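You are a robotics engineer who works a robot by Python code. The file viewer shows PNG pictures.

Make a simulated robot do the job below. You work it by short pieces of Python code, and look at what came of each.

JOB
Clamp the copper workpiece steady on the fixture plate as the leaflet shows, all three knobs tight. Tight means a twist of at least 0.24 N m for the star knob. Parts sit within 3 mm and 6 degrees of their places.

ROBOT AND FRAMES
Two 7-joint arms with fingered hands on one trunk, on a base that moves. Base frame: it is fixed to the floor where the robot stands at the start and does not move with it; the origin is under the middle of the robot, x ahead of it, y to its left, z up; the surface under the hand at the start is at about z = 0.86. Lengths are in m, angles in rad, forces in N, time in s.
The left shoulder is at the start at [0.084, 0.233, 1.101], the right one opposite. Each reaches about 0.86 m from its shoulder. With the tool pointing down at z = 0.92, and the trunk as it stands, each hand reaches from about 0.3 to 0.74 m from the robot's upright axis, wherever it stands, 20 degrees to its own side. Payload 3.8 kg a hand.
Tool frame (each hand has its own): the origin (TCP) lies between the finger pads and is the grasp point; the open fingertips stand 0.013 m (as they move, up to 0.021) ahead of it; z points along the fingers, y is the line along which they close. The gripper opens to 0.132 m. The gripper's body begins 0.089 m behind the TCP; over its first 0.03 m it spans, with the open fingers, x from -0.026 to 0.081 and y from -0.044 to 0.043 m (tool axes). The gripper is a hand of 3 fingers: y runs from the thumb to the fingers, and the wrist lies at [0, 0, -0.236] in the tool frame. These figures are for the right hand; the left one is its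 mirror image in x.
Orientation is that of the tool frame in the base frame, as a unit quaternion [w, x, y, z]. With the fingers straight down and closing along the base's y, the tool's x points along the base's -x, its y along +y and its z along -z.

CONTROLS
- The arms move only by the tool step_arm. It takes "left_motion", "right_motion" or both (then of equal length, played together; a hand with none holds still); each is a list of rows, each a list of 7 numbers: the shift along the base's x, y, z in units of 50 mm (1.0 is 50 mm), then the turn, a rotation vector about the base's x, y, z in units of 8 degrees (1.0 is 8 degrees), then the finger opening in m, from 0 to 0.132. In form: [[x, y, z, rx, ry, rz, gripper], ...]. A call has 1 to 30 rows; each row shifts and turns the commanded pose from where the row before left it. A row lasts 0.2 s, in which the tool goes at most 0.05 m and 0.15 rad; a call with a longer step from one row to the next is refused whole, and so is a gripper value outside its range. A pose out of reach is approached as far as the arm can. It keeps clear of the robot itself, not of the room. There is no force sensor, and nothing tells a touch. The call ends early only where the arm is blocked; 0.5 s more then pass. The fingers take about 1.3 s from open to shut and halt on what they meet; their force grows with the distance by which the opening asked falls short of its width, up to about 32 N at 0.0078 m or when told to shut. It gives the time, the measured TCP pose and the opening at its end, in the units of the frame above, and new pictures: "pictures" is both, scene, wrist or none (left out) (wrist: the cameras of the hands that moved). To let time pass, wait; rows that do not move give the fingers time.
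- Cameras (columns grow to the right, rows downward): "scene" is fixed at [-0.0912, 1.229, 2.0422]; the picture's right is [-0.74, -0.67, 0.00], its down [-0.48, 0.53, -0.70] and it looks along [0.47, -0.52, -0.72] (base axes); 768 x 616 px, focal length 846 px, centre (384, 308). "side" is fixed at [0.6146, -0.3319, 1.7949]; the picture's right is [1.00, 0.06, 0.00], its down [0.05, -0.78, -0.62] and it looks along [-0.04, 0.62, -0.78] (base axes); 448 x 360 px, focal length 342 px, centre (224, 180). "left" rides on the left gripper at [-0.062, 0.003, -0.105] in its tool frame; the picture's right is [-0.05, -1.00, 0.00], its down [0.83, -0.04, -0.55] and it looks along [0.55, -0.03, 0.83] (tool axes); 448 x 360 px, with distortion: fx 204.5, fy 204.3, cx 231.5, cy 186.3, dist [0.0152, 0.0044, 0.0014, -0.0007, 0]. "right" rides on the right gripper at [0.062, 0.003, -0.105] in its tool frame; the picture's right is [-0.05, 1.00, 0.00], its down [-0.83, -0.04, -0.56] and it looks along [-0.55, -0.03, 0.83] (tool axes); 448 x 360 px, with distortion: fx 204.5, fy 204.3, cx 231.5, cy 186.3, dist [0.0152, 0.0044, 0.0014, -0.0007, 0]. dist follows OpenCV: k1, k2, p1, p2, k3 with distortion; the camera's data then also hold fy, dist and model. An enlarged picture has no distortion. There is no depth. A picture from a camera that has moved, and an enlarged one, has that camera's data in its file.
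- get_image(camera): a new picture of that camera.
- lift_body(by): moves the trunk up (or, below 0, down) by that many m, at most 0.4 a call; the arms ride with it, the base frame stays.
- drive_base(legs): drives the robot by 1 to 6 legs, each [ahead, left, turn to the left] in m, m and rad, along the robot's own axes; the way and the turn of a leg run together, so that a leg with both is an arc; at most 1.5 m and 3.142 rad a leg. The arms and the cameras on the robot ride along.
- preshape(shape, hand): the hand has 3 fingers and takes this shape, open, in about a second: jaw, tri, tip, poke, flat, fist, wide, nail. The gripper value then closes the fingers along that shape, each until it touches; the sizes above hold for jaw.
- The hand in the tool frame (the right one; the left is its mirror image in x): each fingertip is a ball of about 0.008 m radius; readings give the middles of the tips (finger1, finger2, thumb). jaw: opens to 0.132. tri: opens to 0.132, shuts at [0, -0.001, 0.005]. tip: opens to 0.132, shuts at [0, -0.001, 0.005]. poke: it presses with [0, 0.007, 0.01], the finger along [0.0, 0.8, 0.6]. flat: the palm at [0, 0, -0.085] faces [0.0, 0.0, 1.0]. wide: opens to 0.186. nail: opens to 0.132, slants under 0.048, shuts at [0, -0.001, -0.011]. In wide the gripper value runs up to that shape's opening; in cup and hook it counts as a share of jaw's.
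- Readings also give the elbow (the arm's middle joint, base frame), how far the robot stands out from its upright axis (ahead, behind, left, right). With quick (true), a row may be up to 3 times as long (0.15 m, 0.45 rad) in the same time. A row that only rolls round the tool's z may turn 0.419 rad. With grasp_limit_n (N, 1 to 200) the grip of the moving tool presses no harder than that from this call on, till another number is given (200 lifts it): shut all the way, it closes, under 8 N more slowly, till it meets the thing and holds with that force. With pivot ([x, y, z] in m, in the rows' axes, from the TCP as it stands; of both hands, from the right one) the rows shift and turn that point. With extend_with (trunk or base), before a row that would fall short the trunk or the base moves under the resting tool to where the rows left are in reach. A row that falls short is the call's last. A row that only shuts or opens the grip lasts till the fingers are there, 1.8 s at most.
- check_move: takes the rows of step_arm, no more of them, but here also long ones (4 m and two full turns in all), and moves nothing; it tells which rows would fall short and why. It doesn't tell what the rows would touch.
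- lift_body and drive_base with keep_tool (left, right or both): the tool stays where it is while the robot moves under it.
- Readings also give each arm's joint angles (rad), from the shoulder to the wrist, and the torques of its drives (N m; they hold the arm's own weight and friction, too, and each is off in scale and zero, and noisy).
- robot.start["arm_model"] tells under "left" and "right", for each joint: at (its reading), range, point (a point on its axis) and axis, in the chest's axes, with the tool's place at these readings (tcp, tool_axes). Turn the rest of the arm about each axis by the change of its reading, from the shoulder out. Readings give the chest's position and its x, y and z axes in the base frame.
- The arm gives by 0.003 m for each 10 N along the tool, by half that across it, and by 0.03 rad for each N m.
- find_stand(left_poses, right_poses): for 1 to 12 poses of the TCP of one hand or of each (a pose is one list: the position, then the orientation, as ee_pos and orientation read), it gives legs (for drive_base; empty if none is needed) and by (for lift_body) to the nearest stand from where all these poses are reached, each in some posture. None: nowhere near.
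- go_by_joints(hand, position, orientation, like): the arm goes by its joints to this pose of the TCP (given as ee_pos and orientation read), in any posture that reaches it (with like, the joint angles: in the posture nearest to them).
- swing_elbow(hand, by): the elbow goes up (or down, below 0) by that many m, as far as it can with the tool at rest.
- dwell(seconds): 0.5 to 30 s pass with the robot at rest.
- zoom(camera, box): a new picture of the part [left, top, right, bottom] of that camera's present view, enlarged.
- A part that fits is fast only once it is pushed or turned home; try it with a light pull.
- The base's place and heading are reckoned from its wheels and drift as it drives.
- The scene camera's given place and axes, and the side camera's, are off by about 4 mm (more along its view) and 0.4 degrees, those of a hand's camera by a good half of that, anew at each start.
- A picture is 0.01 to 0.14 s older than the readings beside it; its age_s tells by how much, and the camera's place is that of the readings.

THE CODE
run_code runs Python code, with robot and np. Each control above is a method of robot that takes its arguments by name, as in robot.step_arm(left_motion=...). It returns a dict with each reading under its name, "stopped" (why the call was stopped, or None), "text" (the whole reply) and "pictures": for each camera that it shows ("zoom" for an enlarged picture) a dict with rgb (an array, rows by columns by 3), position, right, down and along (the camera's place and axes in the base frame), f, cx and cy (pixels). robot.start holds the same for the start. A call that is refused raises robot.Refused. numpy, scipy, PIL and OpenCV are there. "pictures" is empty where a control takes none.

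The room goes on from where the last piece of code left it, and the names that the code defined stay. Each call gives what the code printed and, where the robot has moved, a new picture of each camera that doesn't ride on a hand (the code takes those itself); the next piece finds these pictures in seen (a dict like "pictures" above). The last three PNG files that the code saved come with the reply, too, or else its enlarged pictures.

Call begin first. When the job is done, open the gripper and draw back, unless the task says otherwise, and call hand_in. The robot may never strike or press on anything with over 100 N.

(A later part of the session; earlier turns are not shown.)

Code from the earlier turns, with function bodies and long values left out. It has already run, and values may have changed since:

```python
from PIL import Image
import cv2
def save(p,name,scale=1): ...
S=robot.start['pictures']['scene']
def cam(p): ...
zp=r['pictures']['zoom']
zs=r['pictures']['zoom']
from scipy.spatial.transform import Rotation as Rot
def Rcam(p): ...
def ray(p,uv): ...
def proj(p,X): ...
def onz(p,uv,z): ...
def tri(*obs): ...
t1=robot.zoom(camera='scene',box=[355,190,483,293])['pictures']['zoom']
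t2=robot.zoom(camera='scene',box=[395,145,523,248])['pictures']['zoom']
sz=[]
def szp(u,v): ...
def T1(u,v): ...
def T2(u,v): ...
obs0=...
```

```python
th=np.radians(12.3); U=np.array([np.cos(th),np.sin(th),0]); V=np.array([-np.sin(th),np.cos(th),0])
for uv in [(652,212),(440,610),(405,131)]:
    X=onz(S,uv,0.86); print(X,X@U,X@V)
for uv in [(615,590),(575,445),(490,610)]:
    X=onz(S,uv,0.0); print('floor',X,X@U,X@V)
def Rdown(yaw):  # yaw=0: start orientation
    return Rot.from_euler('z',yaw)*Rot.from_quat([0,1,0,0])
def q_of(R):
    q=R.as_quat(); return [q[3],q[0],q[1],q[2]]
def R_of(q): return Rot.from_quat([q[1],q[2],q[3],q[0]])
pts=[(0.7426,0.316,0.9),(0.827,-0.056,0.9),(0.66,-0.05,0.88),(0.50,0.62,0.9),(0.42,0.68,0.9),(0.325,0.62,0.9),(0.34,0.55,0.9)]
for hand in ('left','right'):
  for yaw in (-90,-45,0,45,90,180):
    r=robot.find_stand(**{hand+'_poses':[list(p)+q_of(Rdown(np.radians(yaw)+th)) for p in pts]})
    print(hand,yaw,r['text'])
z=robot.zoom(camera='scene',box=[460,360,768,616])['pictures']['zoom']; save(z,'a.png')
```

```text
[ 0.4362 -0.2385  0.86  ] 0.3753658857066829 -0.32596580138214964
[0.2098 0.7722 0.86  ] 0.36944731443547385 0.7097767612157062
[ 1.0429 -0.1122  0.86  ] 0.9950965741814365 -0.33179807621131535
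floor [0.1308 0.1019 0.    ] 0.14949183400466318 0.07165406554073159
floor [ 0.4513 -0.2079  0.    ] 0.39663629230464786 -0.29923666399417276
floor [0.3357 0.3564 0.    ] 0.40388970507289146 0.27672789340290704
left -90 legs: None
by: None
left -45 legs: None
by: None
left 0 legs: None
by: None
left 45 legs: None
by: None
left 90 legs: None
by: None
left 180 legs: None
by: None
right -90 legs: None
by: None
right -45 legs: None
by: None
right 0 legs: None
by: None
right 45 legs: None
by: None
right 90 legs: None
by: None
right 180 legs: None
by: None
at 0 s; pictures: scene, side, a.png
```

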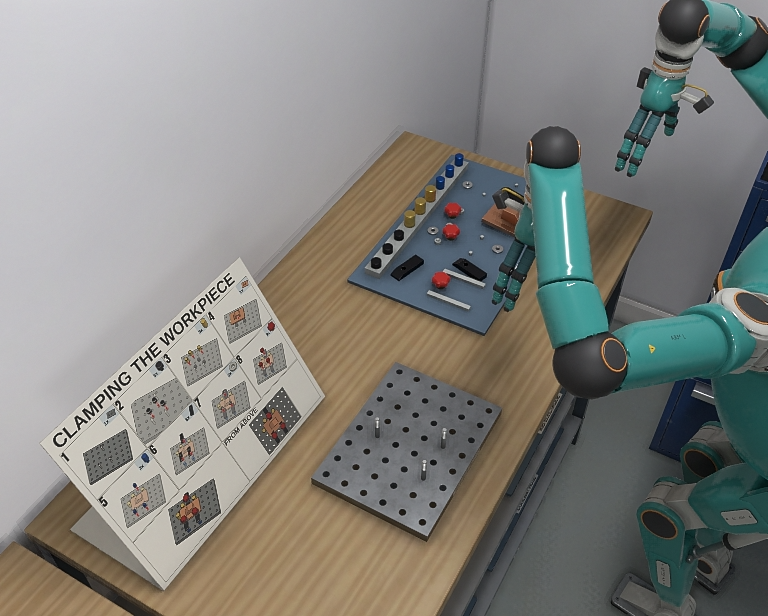

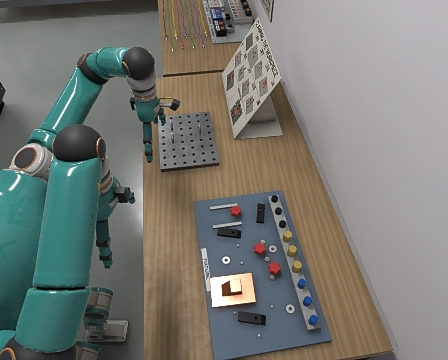

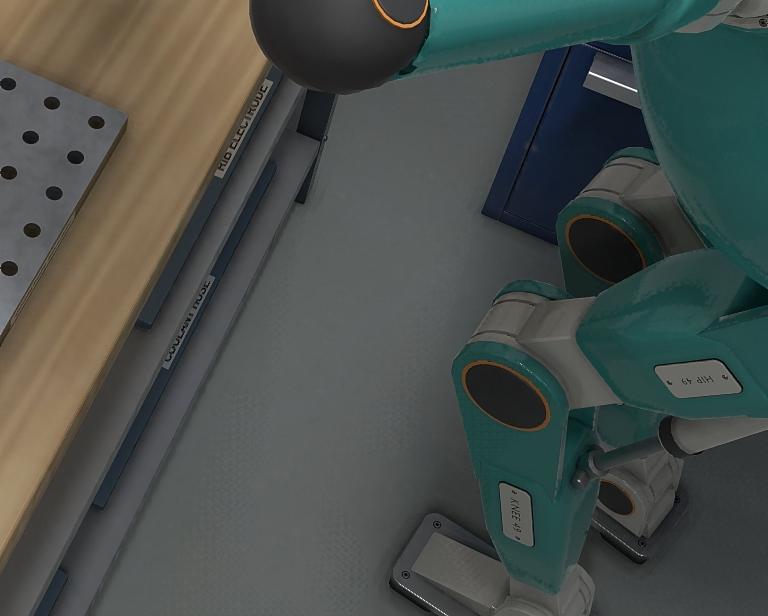

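```python
def tips(r,h='left'): return np.array(r[h+'_fingertips'])
for shp in ('jaw','tri','tip','nail'):
    r=robot.preshape(shape=shp,hand='left'); print(shp)
    for g in (0.08,0.05,0.035,0.02,0.01,0.0):
        r=robot.step_arm(left_motion=[[0,0,0,0,0,0,g]]*2)
        print(g,r['left_gripper_width'],tips(r).ravel(),r['left_ee_pos'])
        if g==0.02: globals()['im_'+shp]=robot.get_image(camera='left')['pictures']['left']['rgb']
Image.fromarray(np.vstack([np.hstack([im_jaw,im_tri]),np.hstack([im_tip,im_nail])])).resize((1344,1080)).save('a.png')
print(r['text'])
```

```text
jaw
0.08 0.0785 [-0.0119  0.0463  0.0047  0.0127  0.0467  0.0051 -0.0002 -0.05    0.0035] [0.3742, 0.35, 1.1139]
0.05 0.0503 [-0.0122  0.0329  0.0047  0.0118  0.0322  0.0048  0.0001 -0.034   0.004 ] [0.3742, 0.35, 1.1139]
0.035 0.0334 [-0.012   0.0254  0.0046  0.0114  0.0246  0.0054 -0.0004 -0.0264  0.0041] [0.3742, 0.35, 1.1139]
0.02 0.0202 [-0.0116  0.0177  0.0055  0.0133  0.018   0.0058 -0.0004 -0.0179  0.0043] [0.3742, 0.35, 1.1139]
0.01 0.0097 [-0.0122  0.0111  0.0045  0.0122  0.0109  0.0047 -0.0004 -0.0124  0.0032] [0.3742, 0.35, 1.1139]
0.0 0.0 [-0.0116 -0.0004  0.0029  0.0115 -0.0001  0.0028 -0.0005  0.0008  0.0002] [0.3742, 0.35, 1.1139]
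tri
0.08 0.0806 [-0.0114  0.0478  0.0064  0.0125  0.0484  0.0064  0.     -0.0481  0.0041] [0.3742, 0.35, 1.1139]
0.05 0.0488 [-0.0124  0.0322  0.0057  0.0118  0.0332  0.0051 -0.0003 -0.0343  0.0034] [0.3742, 0.35, 1.1139]
0.035 0.0342 [-0.0124  0.0244  0.0058  0.0119  0.0252  0.0056 -0.0002 -0.0261  0.0039] [0.3742, 0.35, 1.1139]
0.02 0.0174 [-0.0121  0.0133  0.0042  0.012   0.015   0.0043  0.     -0.0132  0.0023] [0.3742, 0.35, 1.1139]
0.01 0.0106 [-0.0118  0.0113  0.0048  0.012   0.012   0.006  -0.0002 -0.0138  0.0039] [0.3742, 0.35, 1.1139]
0.0 0.0002 [-0.0121  0.0026  0.0028  0.0121  0.0019  0.0027  0.0005  0.0002  0.0011] [0.3742, 0.35, 1.1139]
tip
0.08 0.0779 [-0.0124  0.0468  0.0056  0.0118  0.0466  0.0058 -0.0005 -0.0475  0.0035] [0.3742, 0.35, 1.1139]
0.05 0.0497 [-0.0121  0.033   0.005   0.0119  0.0323  0.0049 -0.0006 -0.0339  0.0044] [0.3742, 0.35, 1.1139]
0.035 0.0334 [-0.0121  0.0251  0.0052  0.0113  0.0254  0.0058  0.0001 -0.0264  0.0041] [0.3742, 0.35, 1.1139]
0.02 0.0199 [-0.0123  0.0181  0.005   0.0117  0.0183  0.0048 -0.0005 -0.0196  0.0041] [0.3742, 0.35, 1.1139]
0.01 0.0081 [-0.0123  0.0106  0.005   0.0115  0.0108  0.0053 -0.0002 -0.0117  0.0042] [0.3742, 0.35, 1.1139]
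0.0 0.0 [-0.012   0.0004  0.0029  0.011   0.      0.0033 -0.0004  0.0008 -0.0002] [0.3742, 0.35, 1.1139]
nail
0.08 0.0776 [-0.0124  0.0467  0.0051  0.0117  0.0467  0.0049  0.0002 -0.0497  0.0046] [0.3742, 0.35, 1.1139]
0.05 0.05 [-0.0124  0.0319 -0.0087  0.012   0.0326 -0.0086  0.0004 -0.0324 -0.011 ] [0.3742, 0.35, 1.1139]
0.035 0.0338 [-0.0113  0.0248 -0.0111  0.0123  0.0252 -0.0099  0.0002 -0.0255 -0.0124] [0.3742, 0.35, 1.1139]
0.02 0.0191 [-0.0122  0.0169 -0.0108  0.0116  0.0158 -0.0106 -0.0003 -0.0181 -0.0124] [0.3742, 0.35, 1.1139]
0.01 0.0094 [-0.012   0.0136 -0.0103  0.0119  0.0132 -0.0111  0.0001 -0.0141 -0.012 ] [0.3742, 0.35, 1.1139]
0.0 0.0 [-0.012   0.0024 -0.0141  0.0126  0.0013 -0.0139  0.0002 -0.0014 -0.0174] [0.3742, 0.35, 1.1139]
clock: 36.2
left_ee_pos: [0.3742, 0.35, 1.1139]
left_orientation: [-0.001, 0.0, 1.0, 0.0]
left_gripper_width: 0.0
left_shape: nail
left_fingertips: [[-0.012, 0.0024, -0.0141], [0.0126, 0.0013, -0.0139], [0.0002, -0.0014, -0.0174]]
left_joint angles: [2.217, 1.775, -1.1, 1.941, -1.028, 2.011, -0.752]
left_joint torques: [7.4, 0.09, 4.8, -2.11, -0.06, -0.1, -0.07]
left_elbow: [0.1754, 0.5244, 1.2063]
right_ee_pos: [0.3729, 0.0151, 1.1825]
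right_orientation: [0.0, 0.0, 1.0, 0.001]
right_gripper_width: 0.132
right_shape: jaw
right_fingertips: [[0.0118, 0.0741, 0.0052], [-0.0122, 0.0741, 0.0049], [0.0004, -0.0747, 0.0037]]
right_joint angles: [2.494, 0.677, -0.995, 1.503, 2.119, -2.011, 0.035]
right_joint torques: [13.18, 3.18, 5.79, -1.25, 0.11, -0.02, -0.11]
right_elbow: [0.3565, -0.2472, 1.2787]
left joints allow a turn about the tool's z of: [2.269, -3.665]
trunk travel left (down, up): [-0.388, 0.093]
robot x, y, heading: [0.002, 0.0006, 0.003]
stands out: [0.462, 0.28, 0.594, 0.316]
chest position: [0.0378, 0.0002, 1.0881]
chest axes: [[0.9042, 0.0, -0.4272], [0.0, 1.0, 0.0], [0.4272, 0.0, 0.9042]]
at 36 s; pictures: scene, side, a.png
```

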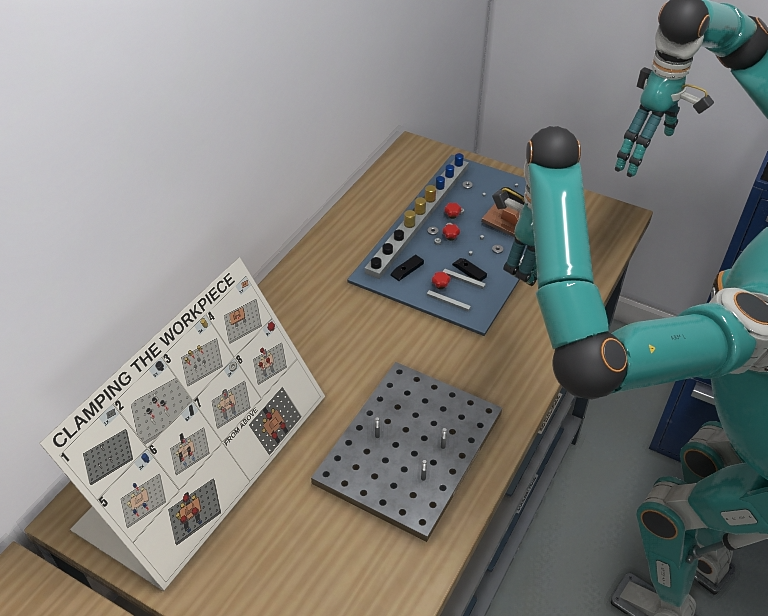

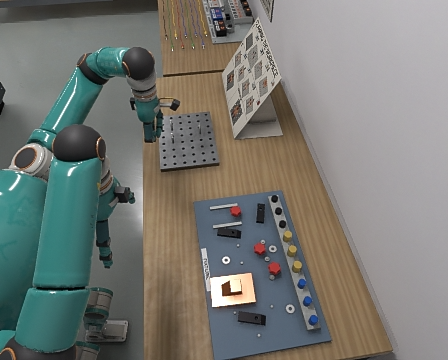

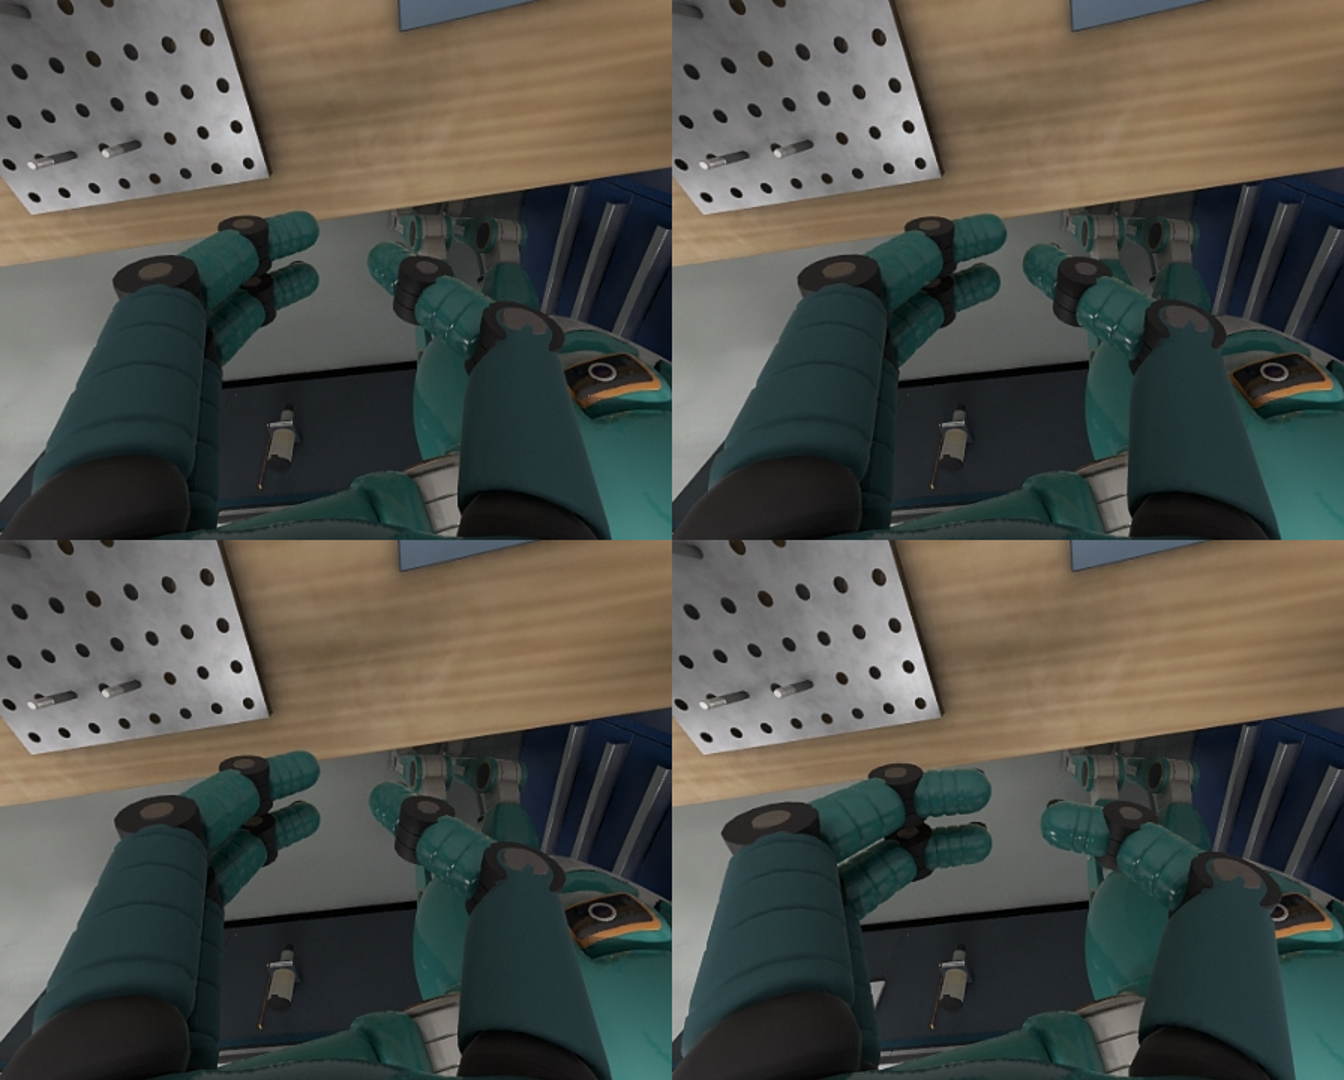

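```python
r=robot.preshape(shape='jaw',hand='left'); last=r
AM=robot.start['arm_model']
def fk_chest(h,q,full=False):
    m=AM[h]; R=np.eye(3); t=np.zeros(3); pts=[]; axs=[]
    for i in range(7):
        a=np.array(m['axis'][i]); a=a/np.linalg.norm(a); p=np.array(m['point'][i])
        pts.append(R@p+t); axs.append(R@a)
        Ri=Rot.from_rotvec(a*(q[i]-m['at'][i])).as_matrix()
        t=R@(p-Ri@p)+t; R=R@Ri
    P=R@np.array(m['tcp'])+t; Rt=R@np.array(m['tool_axes']).T
    return (P,Rt,np.array(pts),np.array(axs)) if full else (P,Rt)
def chest(r): return np.array(r['chest position']),np.array(r['chest axes']).T
cp,cR=chest(r)
for h in ('left','right'):
    P,Rt,pts,axs=fk_chest(h,r[h+'_joint angles'],True); print(cR@P+cp,'\n',cR@Rt,'\n',pts@cR.T+cp)
def ik(h,P,Rm,cp,cR,q0,w=0.02,margin=0.03):
    rg=np.array(AM[h]['range']); lo=rg[:,0]+margin; hi=rg[:,1]-margin
    q=np.clip(np.array(q0,float),lo,hi); Pc=cR.T@(np.array(P)-cp); Rc=cR.T@Rm
    for it in range(60):
        p,R,pts,axs=fk_chest(h,q,True)
        e=np.r_[Pc-p,0.3*Rot.from_matrix(Rc@R.T).as_rotvec()]
        if np.linalg.norm(e)<2e-4: break
        J=np.vstack([np.cross(axs,p-pts).T,0.3*axs.T]); act=np.ones(7)
        for k in range(3):
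            Ja=J*act; dq=Ja.T@np.linalg.solve(Ja@Ja.T+1e-4*np.eye(6),e)
            bad=((q<=lo+1e-9)&(dq<0))|((q>=hi-1e-9)&(dq>0))
            if not bad.any(): break
            act[bad]=0
        q=np.clip(q+dq*min(1,0.4/max(1e-9,np.abs(dq).max())),lo,hi)
    return q,np.linalg.norm(e)
import time; t0=time.time()
for y in np.arange(0.8,-0.35,-0.1):
    row=''
    for x in np.arange(0.2,0.85,0.05):
        q,e=ik('left',[x,y,0.90],Rdown(0).as_matrix(),cp,cR,[1.5,1.2,-1.1,1.3,-1,1.5,-0.7])
        row+=' #' if e<1e-3 else ' .'
    print('%5.2f'%y,row)
print(np.arange(0.2,0.85,0.05),time.time()-t0)
```

```text
[0.3746 0.3502 1.1128] 
 [[-1.     -0.0012 -0.0002]
 [-0.0012  1.      0.0018]
 [ 0.0002  0.0017 -1.    ]] 
 [[0.0559 0.1741 1.0796]
 [0.084  0.2334 1.1008]
 [0.105  0.3238 1.1282]
 [0.1764 0.5243 1.2088]
 [0.2494 0.4834 1.2632]
 [0.3746 0.3497 1.3491]
 [0.3746 0.3499 1.2941]]
[0.372  0.0159 1.1833] 
 [[-1.      0.0019  0.0002]
 [ 0.0019  1.      0.001 ]
 [-0.0002  0.001  -1.    ]] 
 [[ 0.0559 -0.1737  1.0796]
 [ 0.082  -0.2319  1.106 ]
 [ 0.1648 -0.2447  1.1543]
 [ 0.3554 -0.2476  1.2787]
 [ 0.378  -0.1672  1.3332]
 [ 0.3719  0.0157  1.4196]
 [ 0.3719  0.0157  1.3647]]
 0.80  # # # . . . . . . . . . .
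 0.70  # # # # # # . . . . . . .
 0.60  . # # # # # # # . . . . .
 0.50  . # # # # # # # # . . . .
 0.40  . . # # # # # # # # . . .
 0.30  . . # # # # # # # # # . .
 0.20  . . . # # # # # # # # . .
 0.10  . . # # # # # # # # . . .
 0.00  # # # # # # # # # # . . .
-0.10  # # # # # # # # # . . . .
-0.20  # # # # # # # . . . . . .
-0.30  # # # # # . . . . . . . .
[0.2  0.25 0.3  0.35 0.4  0.45 0.5  0.55 0.6  0.65 0.7  0.75 0.8 ] 2.1043684482574463
at 37 s; pictures: scene, side
```

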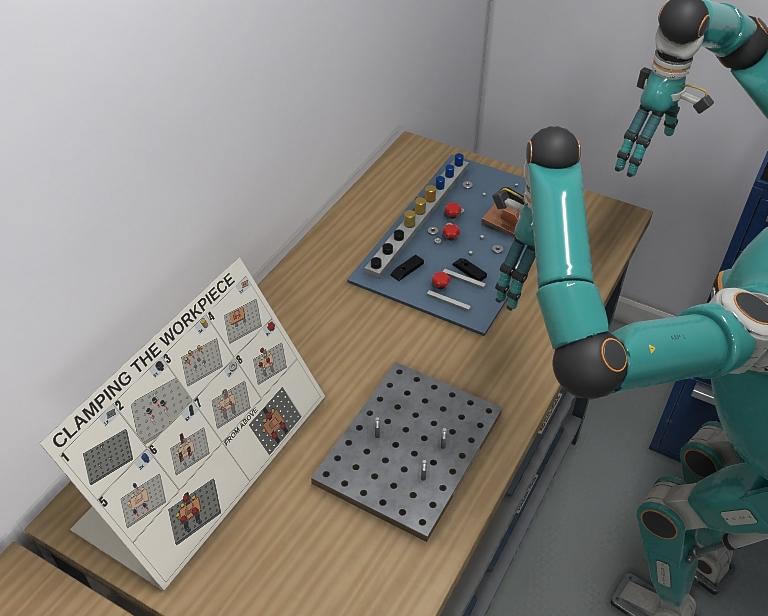

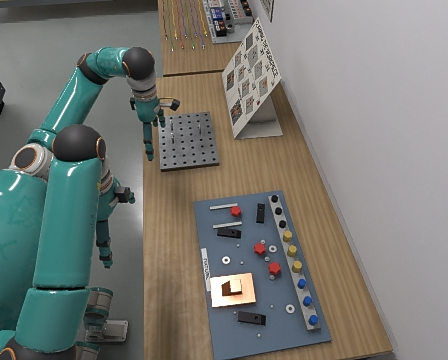

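```python
for uv in [(650,449),(680,458)]:
    print('cabinet floor',onz(S,uv,0.0))
for by in (0.06,-0.12,0.06):
    r=robot.lift_body(by=by); cp,cR=chest(r)
    print(by,r['stopped'],cp,np.degrees(np.arcsin(cR[0,2])),cR@np.array([0.0363,0.2332,0.0312])+cp,r['left_ee_pos'],r['stands out'],r['trunk travel left (down, up)'])
```

```text
cabinet floor [ 0.2818 -0.3411  0.    ]
cabinet floor [ 0.202 -0.371  0.   ]
0.06 None [0.0112 0.0011 1.1524] 15.813085729198788 [0.0547 0.2343 1.1725] [0.3765, 0.3501, 1.1707] [0.463, 0.28, 0.589, 0.316] [-0.448, 0.033]
-0.12 None [ 0.0511 -0.0001  1.0264] 30.797140798245117 [0.0983 0.2331 1.0346] [0.3745, 0.3491, 1.053] [0.462, 0.283, 0.596, 0.316] [-0.328, 0.153]
0.06 None [ 0.0367 -0.0004  1.089 ] 25.26465083907599 [0.0828 0.2328 1.1017] [0.3756, 0.3498, 1.1119] [0.462, 0.28, 0.595, 0.316] [-0.388, 0.093]
at 42 s; pictures: scene, side
```

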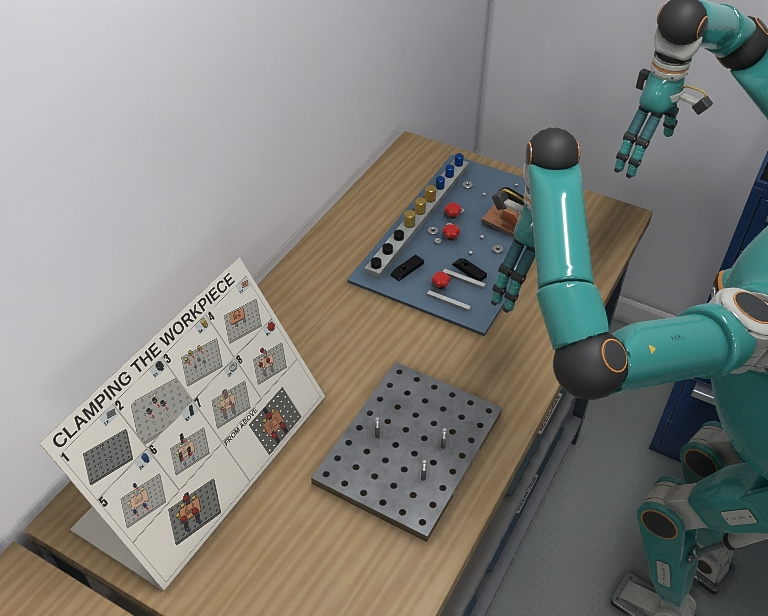

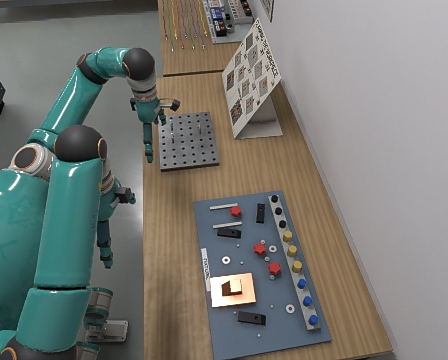

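```python
z1=robot.zoom(camera='scene',box=[560,380,768,616])['pictures']['zoom']; save(z1,'a.png')
z2=robot.zoom(camera='side',box=[50,260,174,360])['pictures']['zoom']; save(z2,'b.png',1.5)
for zz in (0.5,0.8,1.0,1.2): print(zz,proj(S,[0.2818,-0.3411,zz]))
print(robot.find_stand(left_poses=[[0.827,-0.056,0.9]+q_of(Rdown(0))])['text'])
print(robot.find_stand(left_poses=[[0.827,-0.056,0.9]+q_of(Rdown(0)),[0.45,0.62,0.9]+q_of(Rdown(0))])['text'])
print(robot.find_stand(left_poses=[[0.78,0.1,0.9]+q_of(Rdown(0)),[0.45,0.62,0.9]+q_of(Rdown(0))])['text'])
```

```text
0.5 [[695.4972 332.1906]]
0.8 [[731.1301 240.719 ]]
1.0 [[759.7885 167.1512]]
1.2 [[793.6049  80.3426]]
legs: [[0.075, 0.0, 0.0], [0.0, 0.0, -1.047]]
by: 0.0
legs: [[0.075, 0.0, 0.0], [0.0, 0.0, -1.047]]
by: 0.0
legs: [[0.075, 0.0, 0.0], [0.0, 0.0, -0.524]]
by: 0.0
at 42 s; pictures: scene, side, a.png, b.png
```

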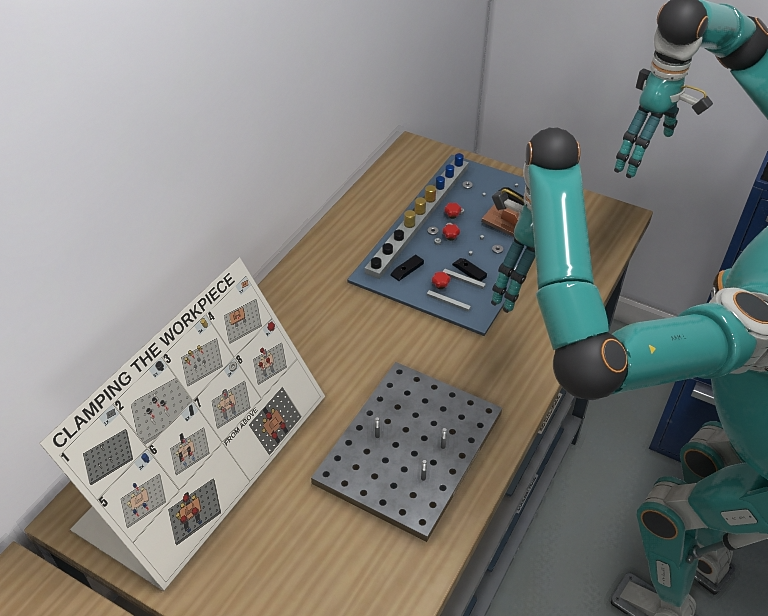

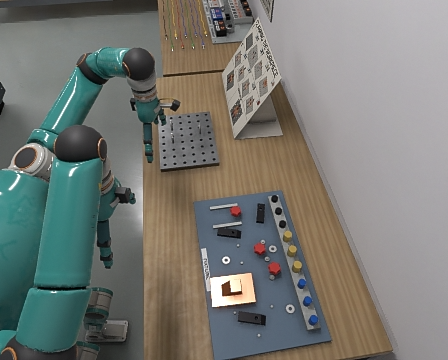

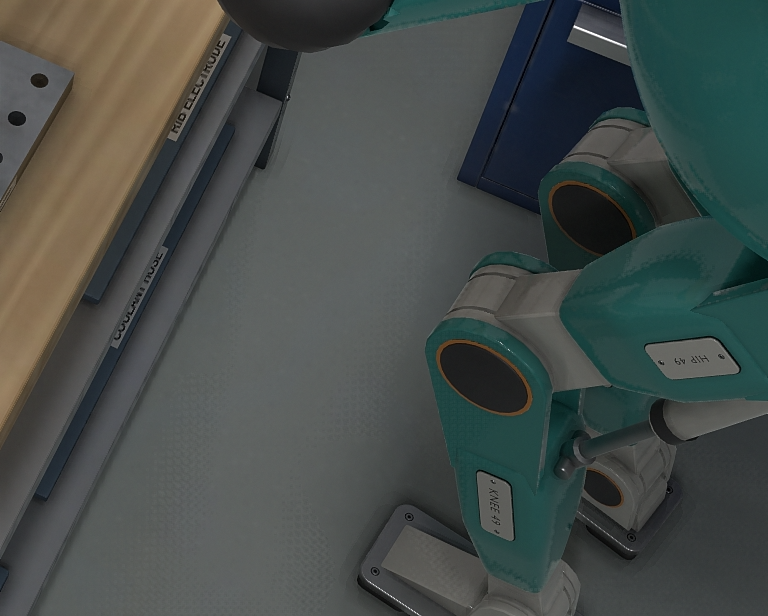

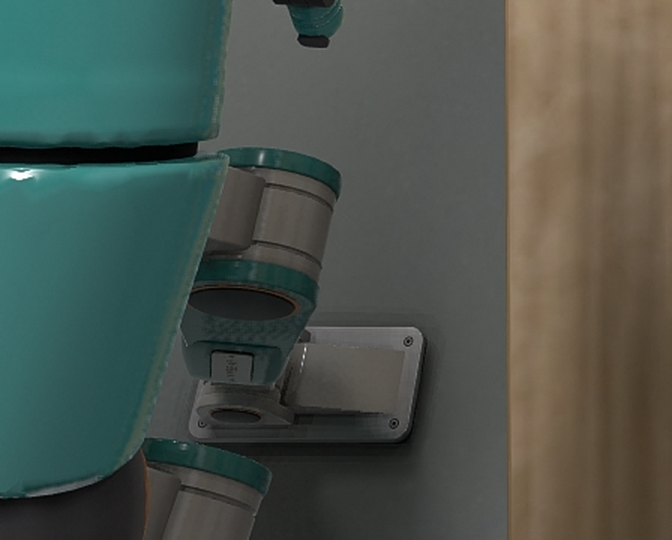

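```python
print(tri((z1,(485,377)),(z2,(285/1.5,165/1.5))))
cp0,cR0=chest(r)
T={'blk1':(0.7426,0.316),'gold3':(0.796,0.083),'blue1':(0.806,0.036),'blue2':(0.817,-0.01),'blue3':(0.827,-0.056),'w2':(0.776,-0.024),'s3':(0.66,-0.05),'s2':(0.6,0.19),'c4r1':(0.50,0.62),'c2r3':(0.42,0.68),'c3r6':(0.325,0.62),'c5r6':(0.34,0.55)}
for bx,by,hd in [(0.13,0,0),(0.13,0,-10),(0.12,0,-20),(0.11,0.02,-30),(0.14,-0.03,-10)]:
    Rb=Rot.from_euler('z',hd,degrees=True).as_matrix(); cp=Rb@cp0+[bx,by,0]; cR=Rb@cR0
    s=''
    for n,(x,y) in T.items():
        es=[ik('left',[x,y,z],Rdown(0).as_matrix(),cp,cR,[1.5,1.2,-1.1,1.3,-1,1.5,-0.7]) for z in (0.9,0.96)]
        s+=' %s:%s'%(n,'%.2f'%min(e[0][3] for e in es) if max(e[1] for e in es)<1e-3 else 'X%.0f'%(1000*max(e[1] for e in es)))
    print(bx,by,hd,'knee u %.3f'%((Rb@[0.16,0.17,0]+[bx,by,0])@U),s)
```

```text
(array([0.0916, 0.1489, 0.4311]), [0.001, 0.001])
0.13 0 0 knee u 0.320  blk1:1.20 gold3:0.61 blue1:X11 blue2:X37 blue3:X62 w2:X3 s3:1.25 s2:1.93 c4r1:1.51 c2r3:1.46 c3r6:X24 c5r6:X28
0.13 0 -10 knee u 0.340  blk1:1.41 gold3:1.04 blue1:0.84 blue2:0.50 blue3:X23 w2:0.90 s3:1.49 s2:2.09 c4r1:1.55 c2r3:1.45 c3r6:X60 c5r6:X113
0.12 0 -20 knee u 0.343  blk1:1.51 gold3:1.25 blue1:1.11 blue2:0.91 blue3:0.61 w2:1.16 s3:1.66 s2:2.19 c4r1:X5 c2r3:1.39 c3r6:X54 c5r6:X91
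0.11 0.02 -30 knee u 0.344  blk1:1.59 gold3:1.38 blue1:1.26 blue2:1.09 blue3:0.87 w2:1.31 s3:1.77 s2:2.26 c4r1:1.54 c2r3:1.38 c3r6:X65 c5r6:X92
0.14 -0.03 -10 knee u 0.343  blk1:1.43 gold3:1.15 blue1:1.00 blue2:0.78 blue3:0.33 w2:1.08 s3:1.61 s2:2.13 c4r1:1.44 c2r3:1.32 c3r6:X41 c5r6:X112
at 42 s; pictures: none, as the robot has not moved
```

```python
rng=np.random.default_rng(0)
rg=np.array(AM['left']['range'])
def iks(h,P,Rm,cp,cR,n=12):
    out=[]
    for k in range(n):
        q0=rg[:,0]+(rg[:,1]-rg[:,0])*rng.random(7)
        q,e=ik(h,P,Rm,cp,cR,q0)
        if e<1e-3: out.append(q)
    return out
for bx,by,hd in [(0.13,0,0),(0.12,0,-20),(0.1,0.1,0),(0.08,0.15,12)]:
    Rb=Rot.from_euler('z',hd,degrees=True).as_matrix(); cp=Rb@cp0+[bx,by,0]; cR=Rb@cR0
    for n in ('c3r6','c5r6','c4r1'):
        x,y=T[n]; qs=iks('left',[x,y,0.92],Rdown(0).as_matrix(),cp,cR,25)
        print(bx,by,hd,n,len(qs))
        for q in qs[:3]: print('   ',q.round(2),(cR@fk_chest('left',q,True)[2][3]+cp).round(2))
```

```text
0.13 0 0 c3r6 12
    [-0.5   1.14  1.3   1.89 -1.63  1.97 -1.76] [0.06 0.54 1.04]
    [ 2.16  0.84  1.76  1.91 -1.8  -1.47 -0.7 ] [0.49 0.37 1.18]
    [-1.12  1.23  1.42  1.88 -1.36  1.51 -1.79] [0.04 0.53 1.17]
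0.13 0 0 c5r6 11
    [2.71 0.76 1.88 2.15 1.04 0.96 2.62] [0.44 0.32 1.32]
    [-0.96  1.22  1.41  2.11 -1.4   1.61 -1.53] [0.04 0.53 1.14]
    [-0.53  1.16  1.29  2.12 -1.52  1.93 -1.49] [0.06 0.54 1.05]
0.13 0 0 c4r1 20
    [ 2.31  0.71  1.96  1.55 -1.94 -1.36 -0.11] [0.5  0.33 1.21]
    [ 2.8   2.17 -2.3   1.53 -1.52  1.65 -1.69] [0.21 0.55 1.13]
    [-1.12  1.77  1.4   1.44  1.86 -1.46  1.43] [0.21 0.55 1.18]
0.12 0 -20 c3r6 12
    [-1.05  0.71  1.44  1.84 -1.48  1.7  -1.96] [0.06 0.48 1.12]
    [-0.29  2.47 -1.77  1.84 -2.19 -1.11 -0.57] [0.45 0.38 1.27]
    [-0.08  2.5  -1.85  1.84 -2.33 -1.01 -0.48] [0.43 0.38 1.3 ]
0.12 0 -20 c5r6 10
    [ 2.94  1.19  1.41  2.07 -2.17 -0.91 -0.64] [0.47 0.34 1.32]
    [-0.9   0.66  1.52  2.11 -1.51  1.86 -1.72] [0.06 0.48 1.07]
    [2.36 1.22 1.59 2.07 1.25 1.29 2.3 ] [0.54 0.34 1.23]
0.12 0 -20 c4r1 20
    [2.14 1.17 1.8  1.54 1.29 1.45 2.85] [0.56 0.33 1.18]
    [-1.02  1.22  1.34  1.54 -1.41  1.58 -1.78] [0.22 0.53 1.15]
    [ 1.44  2.53 -1.72  1.55 -0.94  1.19 -2.02] [0.26 0.47 1.25]
0.1 0.1 0 c3r6 8
    [ 2.84  0.71  1.96  2.23 -2.19 -0.82 -0.39] [0.39 0.4  1.35]
    [-0.5   1.2   1.25  2.19 -1.49  1.91 -1.37] [0.05 0.65 1.05]
    [-0.83  1.26  1.37  2.18  1.73 -1.68  1.74] [0.03 0.64 1.12]
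0.1 0.1 0 c5r6 18
    [ 1.82  0.27  1.47  2.43 -1.71 -1.98 -0.74] [0.5  0.33 1.04]
    [ 1.73  2.53 -1.42  2.43 -1.24  1.33 -1.29] [0.05 0.6  1.22]
    [2.09 0.26 1.63 2.43 1.38 1.67 2.45] [0.5  0.3  1.12]
0.1 0.1 0 c4r1 14
    [ 1.05  2.07 -0.8   1.78  1.97 -1.34  1.71] [0.21 0.63 1.21]
    [-1.12  1.84  1.49  1.68 -1.31  1.46 -1.39] [0.2  0.65 1.18]
    [ 1.75  2.03 -1.41  1.81 -1.28  1.43 -1.4 ] [0.2  0.64 1.19]
0.08 0.15 12 c3r6 19
    [ 1.89 -0.    1.44  2.28 -1.64 -1.97 -0.5 ] [0.43 0.37 1.04]
    [ 2.91  0.38  2.33  2.26 -2.19 -0.8  -0.11] [0.33 0.39 1.35]
    [ 1.94 -0.01  1.48  2.28  1.49  1.92  2.65] [0.43 0.36 1.05]
0.08 0.15 12 c5r6 15
    [ 0.67  2.17 -0.22  2.34  2.01 -1.2   2.12] [0.08 0.67 1.25]
    [ 1.18  1.99 -0.63  2.37 -1.24  1.39 -0.94] [0.09 0.7  1.2 ]
    [ 1.33  1.98 -0.78  2.38 -1.25  1.4  -0.94] [0.09 0.7  1.2 ]
0.08 0.15 12 c4r1 18
    [ 1.53  1.51 -0.88  1.7  -1.47  1.69 -1.19] [0.22 0.7  1.12]
    [-0.32  2.52  0.42  1.56 -0.78  1.1  -1.51] [0.22 0.62 1.27]
    [-0.96  2.29  1.39  1.53 -1.26  1.43 -1.3 ] [0.21 0.67 1.19]
at 42 s; pictures: none, as the robot has not moved
```

```python
def margin(h,q):
    rg=np.array(AM[h]['range']); return np.minimum(q-rg[:,0],rg[:,1]-q)
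def best_ik(h,P,Rm,cp,cR,seeds):
    best=None
    for q0 in seeds:
        for mg in (0.5,0.35,0.2,0.1,0.03):
            q,e=ik(h,P,Rm,cp,cR,q0,margin=mg)
            if e<1e-3:
                if best is None or mg>best[0]: best=(mg,q)
                break
    return best
seeds=[[1.8,1.2,-1.1,1.3,-1,1.5,0],[1.5,0.6,-1.1,1.3,-1,1.5,0]]
for bx,by,hd in [(0.08,0.33,30),(0.09,0.28,30),(0.1,0.25,20),(0.085,0.28,40),(0.1,0.2,30)]:
    Rb=Rot.from_euler('z',hd,degrees=True).as_matrix(); cp=Rb@cp0+[bx,by,0]; cR=Rb@cR0
    print(bx,by,hd,'knee u %.3f'%((Rb@[0.16,-0.17,0]+[bx,by,0])@U))
    s=''
    for n,(x,y) in T.items():
        b=[best_ik('right',[x,y,z],Rdown(np.radians(hd)).as_matrix(),cp,cR,seeds) for z in (0.9,0.98)]
        s+=' %s:%s'%(n,'/'.join('X' if k is None else str(k[0]) for k in b))
        if n in('c3r6','blue3') and b[0]: print('    ',n,b[0][1].round(2),(cR@fk_chest('right',b[0][1],True)[2][3]+cp).round(2))
    print(s)
```

```text
0.08 0.33 30 knee u 0.353
     blue3 [ 1.7   1.65 -1.52  0.71 -1.19  1.51  1.01] [ 0.53 -0.02  1.14]
     c3r6 [ 2.87  0.23 -2.11  1.68 -0.56  0.83  2.9 ] [0.38 0.39 1.32]
 blk1:0.5/0.5 gold3:0.5/0.35 blue1:0.5/0.35 blue2:0.5/0.35 blue3:0.5/0.35 w2:0.5/0.35 s3:0.2/0.2 s2:0.35/0.35 c4r1:0.35/0.35 c2r3:0.2/0.2 c3r6:0.1/0.03 c5r6:0.03/X
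0.09 0.28 30 knee u 0.352
     blue3 [ 1.6   1.7  -1.32  0.98 -1.29  1.51  1.23] [ 0.53 -0.08  1.15]
     c3r6 [ 2.78  0.13 -2.05  1.44 -0.58  0.96  2.9 ] [0.38 0.37 1.29]
 blk1:0.5/0.5 gold3:0.5/0.35 blue1:0.5/0.35 blue2:0.5/0.35 blue3:0.5/0.35 w2:0.5/0.35 s3:0.2/0.2 s2:0.2/0.35 c4r1:0.35/0.35 c2r3:0.35/0.35 c3r6:0.1/0.1 c5r6:0.03/0.03
0.1 0.25 20 knee u 0.332
     blue3 [ 1.89  1.42 -1.55  0.93 -1.29  1.51  1.49] [ 0.53 -0.11  1.15]
     c3r6 [ 2.79 -0.16 -2.01  1.05 -0.47  1.12  2.9 ] [0.34 0.34 1.24]
 blk1:0.5/0.5 gold3:0.5/0.5 blue1:0.5/0.5 blue2:0.5/0.35 blue3:0.5/0.35 w2:0.5/0.35 s3:0.5/0.5 s2:0.35/0.35 c4r1:0.2/0.2 c2r3:X/X c3r6:0.1/0.1 c5r6:0.03/0.03
0.085 0.28 40 knee u 0.363
     blue3 [ 1.45  1.96 -1.44  1.04 -1.07  1.39  0.97] [ 0.53 -0.06  1.18]
     c3r6 [ 2.77  0.31 -2.12  1.63 -0.65  0.89  2.85] [0.41 0.39 1.3 ]
 blk1:0.5/0.5 gold3:0.5/0.35 blue1:0.5/0.35 blue2:0.5/0.35 blue3:0.5/0.35 w2:0.35/0.35 s3:0.03/0.03 s2:0.2/0.2 c4r1:0.35/0.35 c2r3:0.35/0.35 c3r6:0.1/0.1 c5r6:0.1/0.03
0.1 0.2 30 knee u 0.344
     blue3 [ 1.67  1.68 -1.33  1.19 -1.33  1.5   1.48] [ 0.54 -0.15  1.15]
     c3r6 [ 2.65 -0.11 -2.02  0.91 -0.57  1.21  2.79] [0.36 0.33 1.22]
 blk1:0.5/0.5 gold3:0.5/0.5 blue1:0.5/0.35 blue2:0.5/0.35 blue3:0.5/0.35 w2:0.5/0.35 s3:0.5/0.35 s2:0.35/0.35 c4r1:0.35/X c2r3:X/X c3r6:0.2/0.2 c5r6:0.1/0.1
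at 42 s; pictures: none, as the robot has not moved
```

```python
r=robot.drive_base(legs=[[0.0,0.28,0.0],[0,0,0.524]]); print(r['text'])
```

```text
clock: 46.5
left_ee_pos: [0.1457, 0.7768, 1.1123]
left_orientation: [0.001, -0.264, 0.965, 0.0]
left_gripper_width: 0.1316
left_shape: jaw
left_fingertips: [[-0.0121, 0.0749, 0.0045], [0.0125, 0.0734, 0.0055], [0.0002, -0.0755, 0.0047]]
left_joint angles: [2.204, 1.775, -1.087, 1.943, -1.028, 2.007, -0.752]
left_joint torques: [7.64, -0.54, 5.02, -2.47, -0.03, -0.01, -0.01]
left_elbow: [-0.1138, 0.8229, 1.2103]
right_ee_pos: [0.3142, 0.4894, 1.1825]
right_orientation: [0.001, -0.262, 0.965, -0.001]
right_gripper_width: 0.132
right_shape: jaw
right_fingertips: [[0.0118, 0.0741, 0.0052], [-0.0122, 0.0741, 0.0049], [0.0004, -0.0747, 0.0037]]
right_joint angles: [2.494, 0.675, -0.997, 1.503, 2.117, -2.011, 0.035]
right_joint torques: [12.76, 3.64, 5.68, -1.26, 0.09, 0.07, -0.08]
right_elbow: [0.4326, 0.2567, 1.2784]
trunk travel left (down, up): [-0.389, 0.093]
robot x, y, heading: [-0.0018, 0.2846, 0.538]
stands out: [0.461, 0.28, 0.595, 0.316]
chest position: [0.0334, 0.3047, 1.0882]
chest axes: [[0.7788, 0.4598, -0.4266], [-0.5083, 0.8612, 0.0001], [0.3675, 0.2168, 0.9044]]
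at 46 s; pictures: scene, side
```

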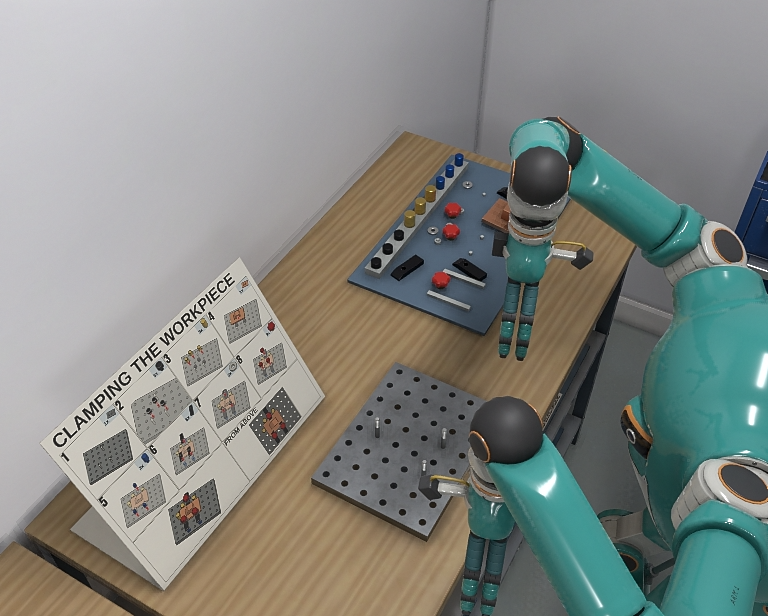

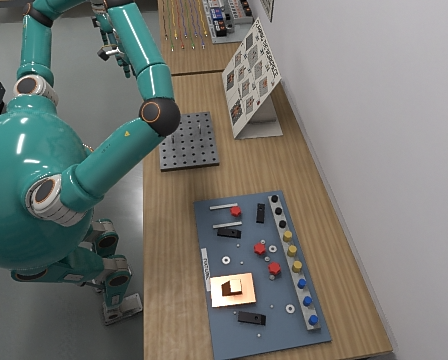

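```python
last=r
GR={'left':0.132,'right':0.132}
def pose(h,r=None):
    r=r or last; return np.array(r[h+'_ee_pos']),R_of(r[h+'_orientation'])
def mkrows(dp,drv,g,vp=0.03,vr=0.12,n=None):
    dp=np.array(dp,float); drv=np.array(drv,float)
    if n is None: n=max(1,int(np.ceil(max(np.linalg.norm(dp)/vp,np.linalg.norm(drv)/vr)-1e-9)))
    return [list(dp/n/0.05)+list(drv/n/np.radians(8))+[g] for _ in range(n)]
def play(h,rows,**kw):
    global last
    for i in range(0,len(rows),30):
        last=robot.step_arm(**{h+'_motion':rows[i:i+30]},**kw)
        if last['stopped']: print('STOPPED:',last['stopped']); break
    GR[h]=rows[-1][6]
    return last
def rel(h,dp=(0,0,0),drv=(0,0,0),g=None,vp=0.03,vr=0.12,n=None,**kw):
    return play(h,mkrows(dp,drv,GR[h] if g is None else g,vp,vr,n),**kw)
def rows_to(h,P=None,R=None,g=None,vp=0.03,vr=0.12):
    p,r0=pose(h)
    return mkrows((np.array(P)-p) if P is not None else np.zeros(3),(R*r0.inv()).as_rotvec() if R is not None else np.zeros(3),GR[h] if g is None else g,vp,vr)
def goto(h,P=None,R=None,g=None,vp=0.03,vr=0.12,**kw): return play(h,rows_to(h,P,R,g,vp,vr),**kw)
def st(h='right'):
    p,R=pose(h); M=R.as_matrix()
    print(h,p,'yaw %.1f'%np.degrees(np.arctan2(-M[1,0],-M[0,0])),'zaxis',M[:,2],'w',last[h+'_gripper_width'],'q',np.round(last[h+'_joint angles'],2),'elbow',last[h+'_elbow'])
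rows=rows_to('left',[-0.06,0.90,1.05])
print(robot.check_move(left_motion=rows)['text'])
play('left',rows); st('left')
last=robot.drive_base(legs=[[0.085*np.cos(0.538),-0.085*np.sin(0.538),0]]); print(last['text'])
```

```text
every row is in reach
left fingertips at the last pose, as now bent (base frame): [[-0.087, 0.971, 1.046], [-0.107, 0.959, 1.046], [-0.022, 0.836, 1.047]]
left [-0.0595  0.9003  1.0517] yaw 30.6 zaxis [ 0.0019  0.0005 -1.    ] w 0.1316 q [ 1.89  2.43 -1.22  1.87 -1.16  1.83 -1.61] elbow [-0.2833, 0.724, 1.2019]
clock: 50.2
left_ee_pos: [0.0283, 0.8996, 1.0503]
left_orientation: [0.001, -0.264, 0.965, 0.0]
left_gripper_width: 0.1316
left_shape: jaw
left_fingertips: [[-0.0121, 0.0749, 0.0045], [0.0125, 0.0734, 0.0055], [0.0002, -0.0755, 0.0047]]
left_joint angles: [1.892, 2.431, -1.218, 1.871, -1.157, 1.824, -1.611]
left_joint torques: [0.73, 1.52, 5.83, -1.75, -0.05, -0.01, -0.01]
left_elbow: [-0.1966, 0.722, 1.1991]
right_ee_pos: [0.4008, 0.4894, 1.1836]
right_orientation: [0.0, -0.262, 0.965, -0.001]
right_gripper_width: 0.132
right_shape: jaw
right_fingertips: [[0.0118, 0.0741, 0.0052], [-0.0122, 0.0741, 0.0049], [0.0004, -0.0747, 0.0037]]
right_joint angles: [2.498, 0.674, -0.997, 1.499, 2.119, -2.014, 0.035]
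right_joint torques: [13.08, 3.43, 5.73, -1.75, 0.13, -0.01, -0.11]
right_elbow: [0.5202, 0.2546, 1.275]
trunk travel left (down, up): [-0.388, 0.094]
robot x, y, heading: [0.0867, 0.2863, 0.529]
stands out: [0.44, 0.28, 0.642, 0.316]
chest position: [0.1215, 0.307, 1.0875]
chest axes: [[0.778, 0.4587, -0.4292], [-0.5078, 0.8615, 0.0003], [0.3699, 0.2177, 0.9032]]
at 50 s; pictures: scene, side
```

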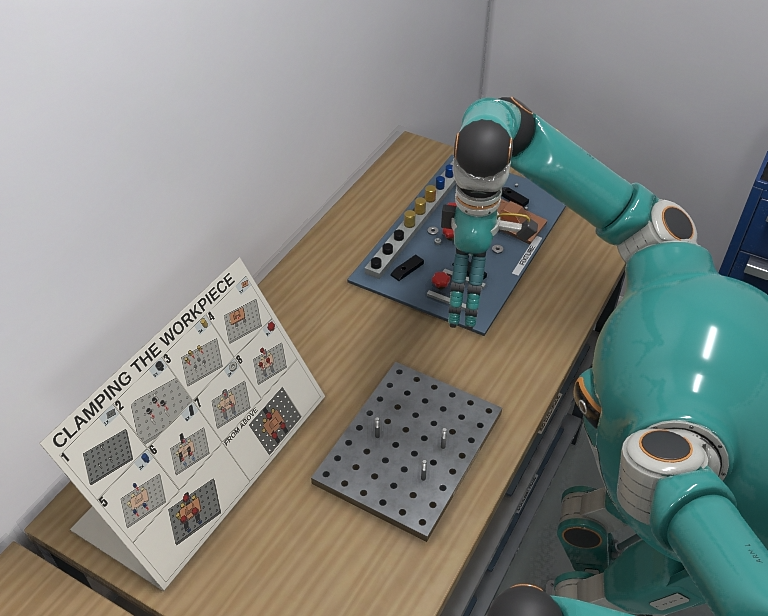

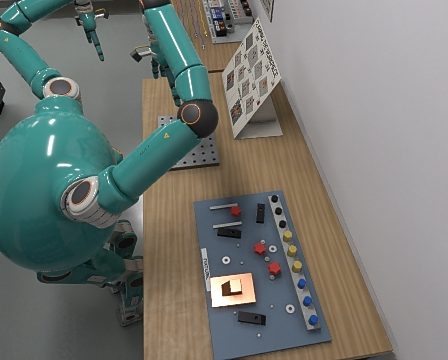

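```python
def chk(h,way):
    p,R=pose(h); rows=[]
    for P,yaw in way:
        Rn=Rdown(np.radians(yaw)); rows+=mkrows(np.array(P)-p,(Rn*R.inv()).as_rotvec(),0.05,n=1); p=np.array(P);R=Rn
    return robot.check_move(**{h+'_motion':rows})['text']
for n,(x,y) in T.items():
    print(n,chk('right',[((0.5,0.5,1.0),30),((x,y,0.98),30),((x,y,0.89),30)]).split('\n')[0])
```

```text
blk1 every row is in reach
gold3 every row is in reach
blue1 every row is in reach
blue2 every row is in reach
blue3 every row is in reach
w2 every row is in reach
s3 every row is in reach
s2 every row is in reach
c4r1 every row is in reach
c2r3 every row is in reach
c3r6 every row is in reach
c5r6 every row is in reach
at 50 s; pictures: scene, side
```

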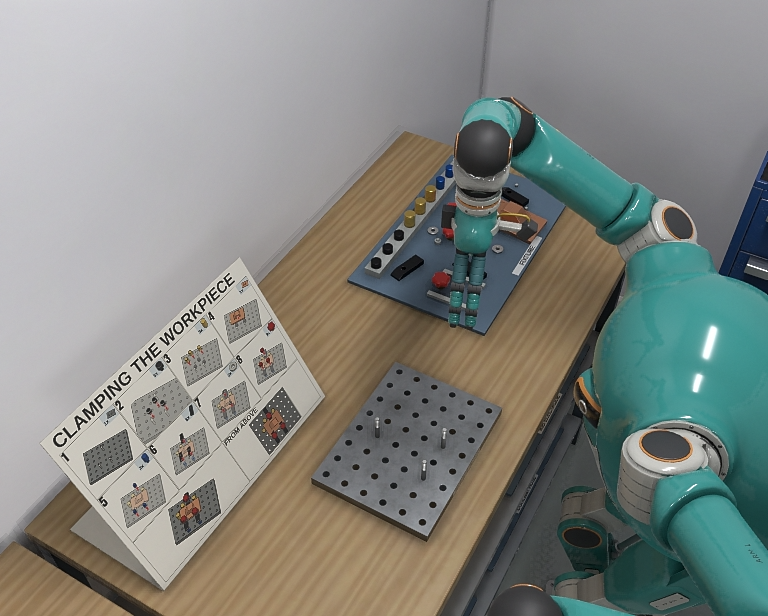

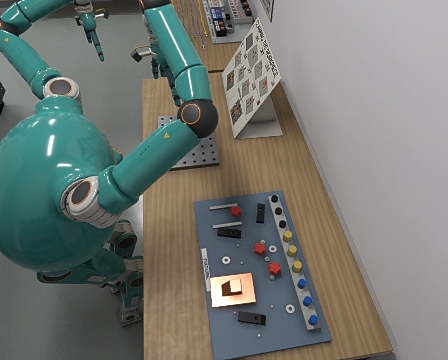

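```python
goto('right',[0.42,0.58,1.02],Rdown(np.radians(12.3))); st()
def look(h='right'): return robot.get_image(camera=h)['pictures'][h]
def zoomh(box,h='right'): return robot.zoom(camera=h,box=box)['pictures']['zoom']
p=look(); save(p,'a.png',2); print({k:v for k,v in p.items() if k!='rgb'})
z=zoomh([0,0,448,360]); save(z,'b.png',2); print({k:v for k,v in z.items() if k!='rgb'})
```

```text
right [0.4175 0.5773 1.0187] yaw 12.4 zaxis [-0.0002  0.002  -1.    ] w 0.132 q [ 2.41  0.55 -1.4   1.5   2.   -1.59  0.22] elbow [0.519, 0.2984, 1.2386]
{'position': array([0.3581, 0.5677, 1.1228]), 'right': array([-0.1637,  0.9865, -0.0033]), 'down': array([0.82  , 0.1379, 0.5556]), 'along': array([ 0.5485,  0.0883, -0.8315]), 'f': 204.5, 'cx': 231.5, 'cy': 186.3, 'fy': 204.3, 'dist': array([ 0.0152,  0.0044,  0.0014, -0.0007,  0.    ]), 'model': 'radial', 'age_s': 0.042}
{'position': array([0.3581, 0.5677, 1.1228]), 'right': array([-0.1637,  0.9865, -0.0033]), 'down': array([0.82  , 0.1379, 0.5556]), 'along': array([ 0.5485,  0.0883, -0.8315]), 'f': 206.2, 'cx': 230.5, 'cy': 185.8, 'age_s': 0.042}
at 52 s; pictures: scene, side, a.png, b.png
```

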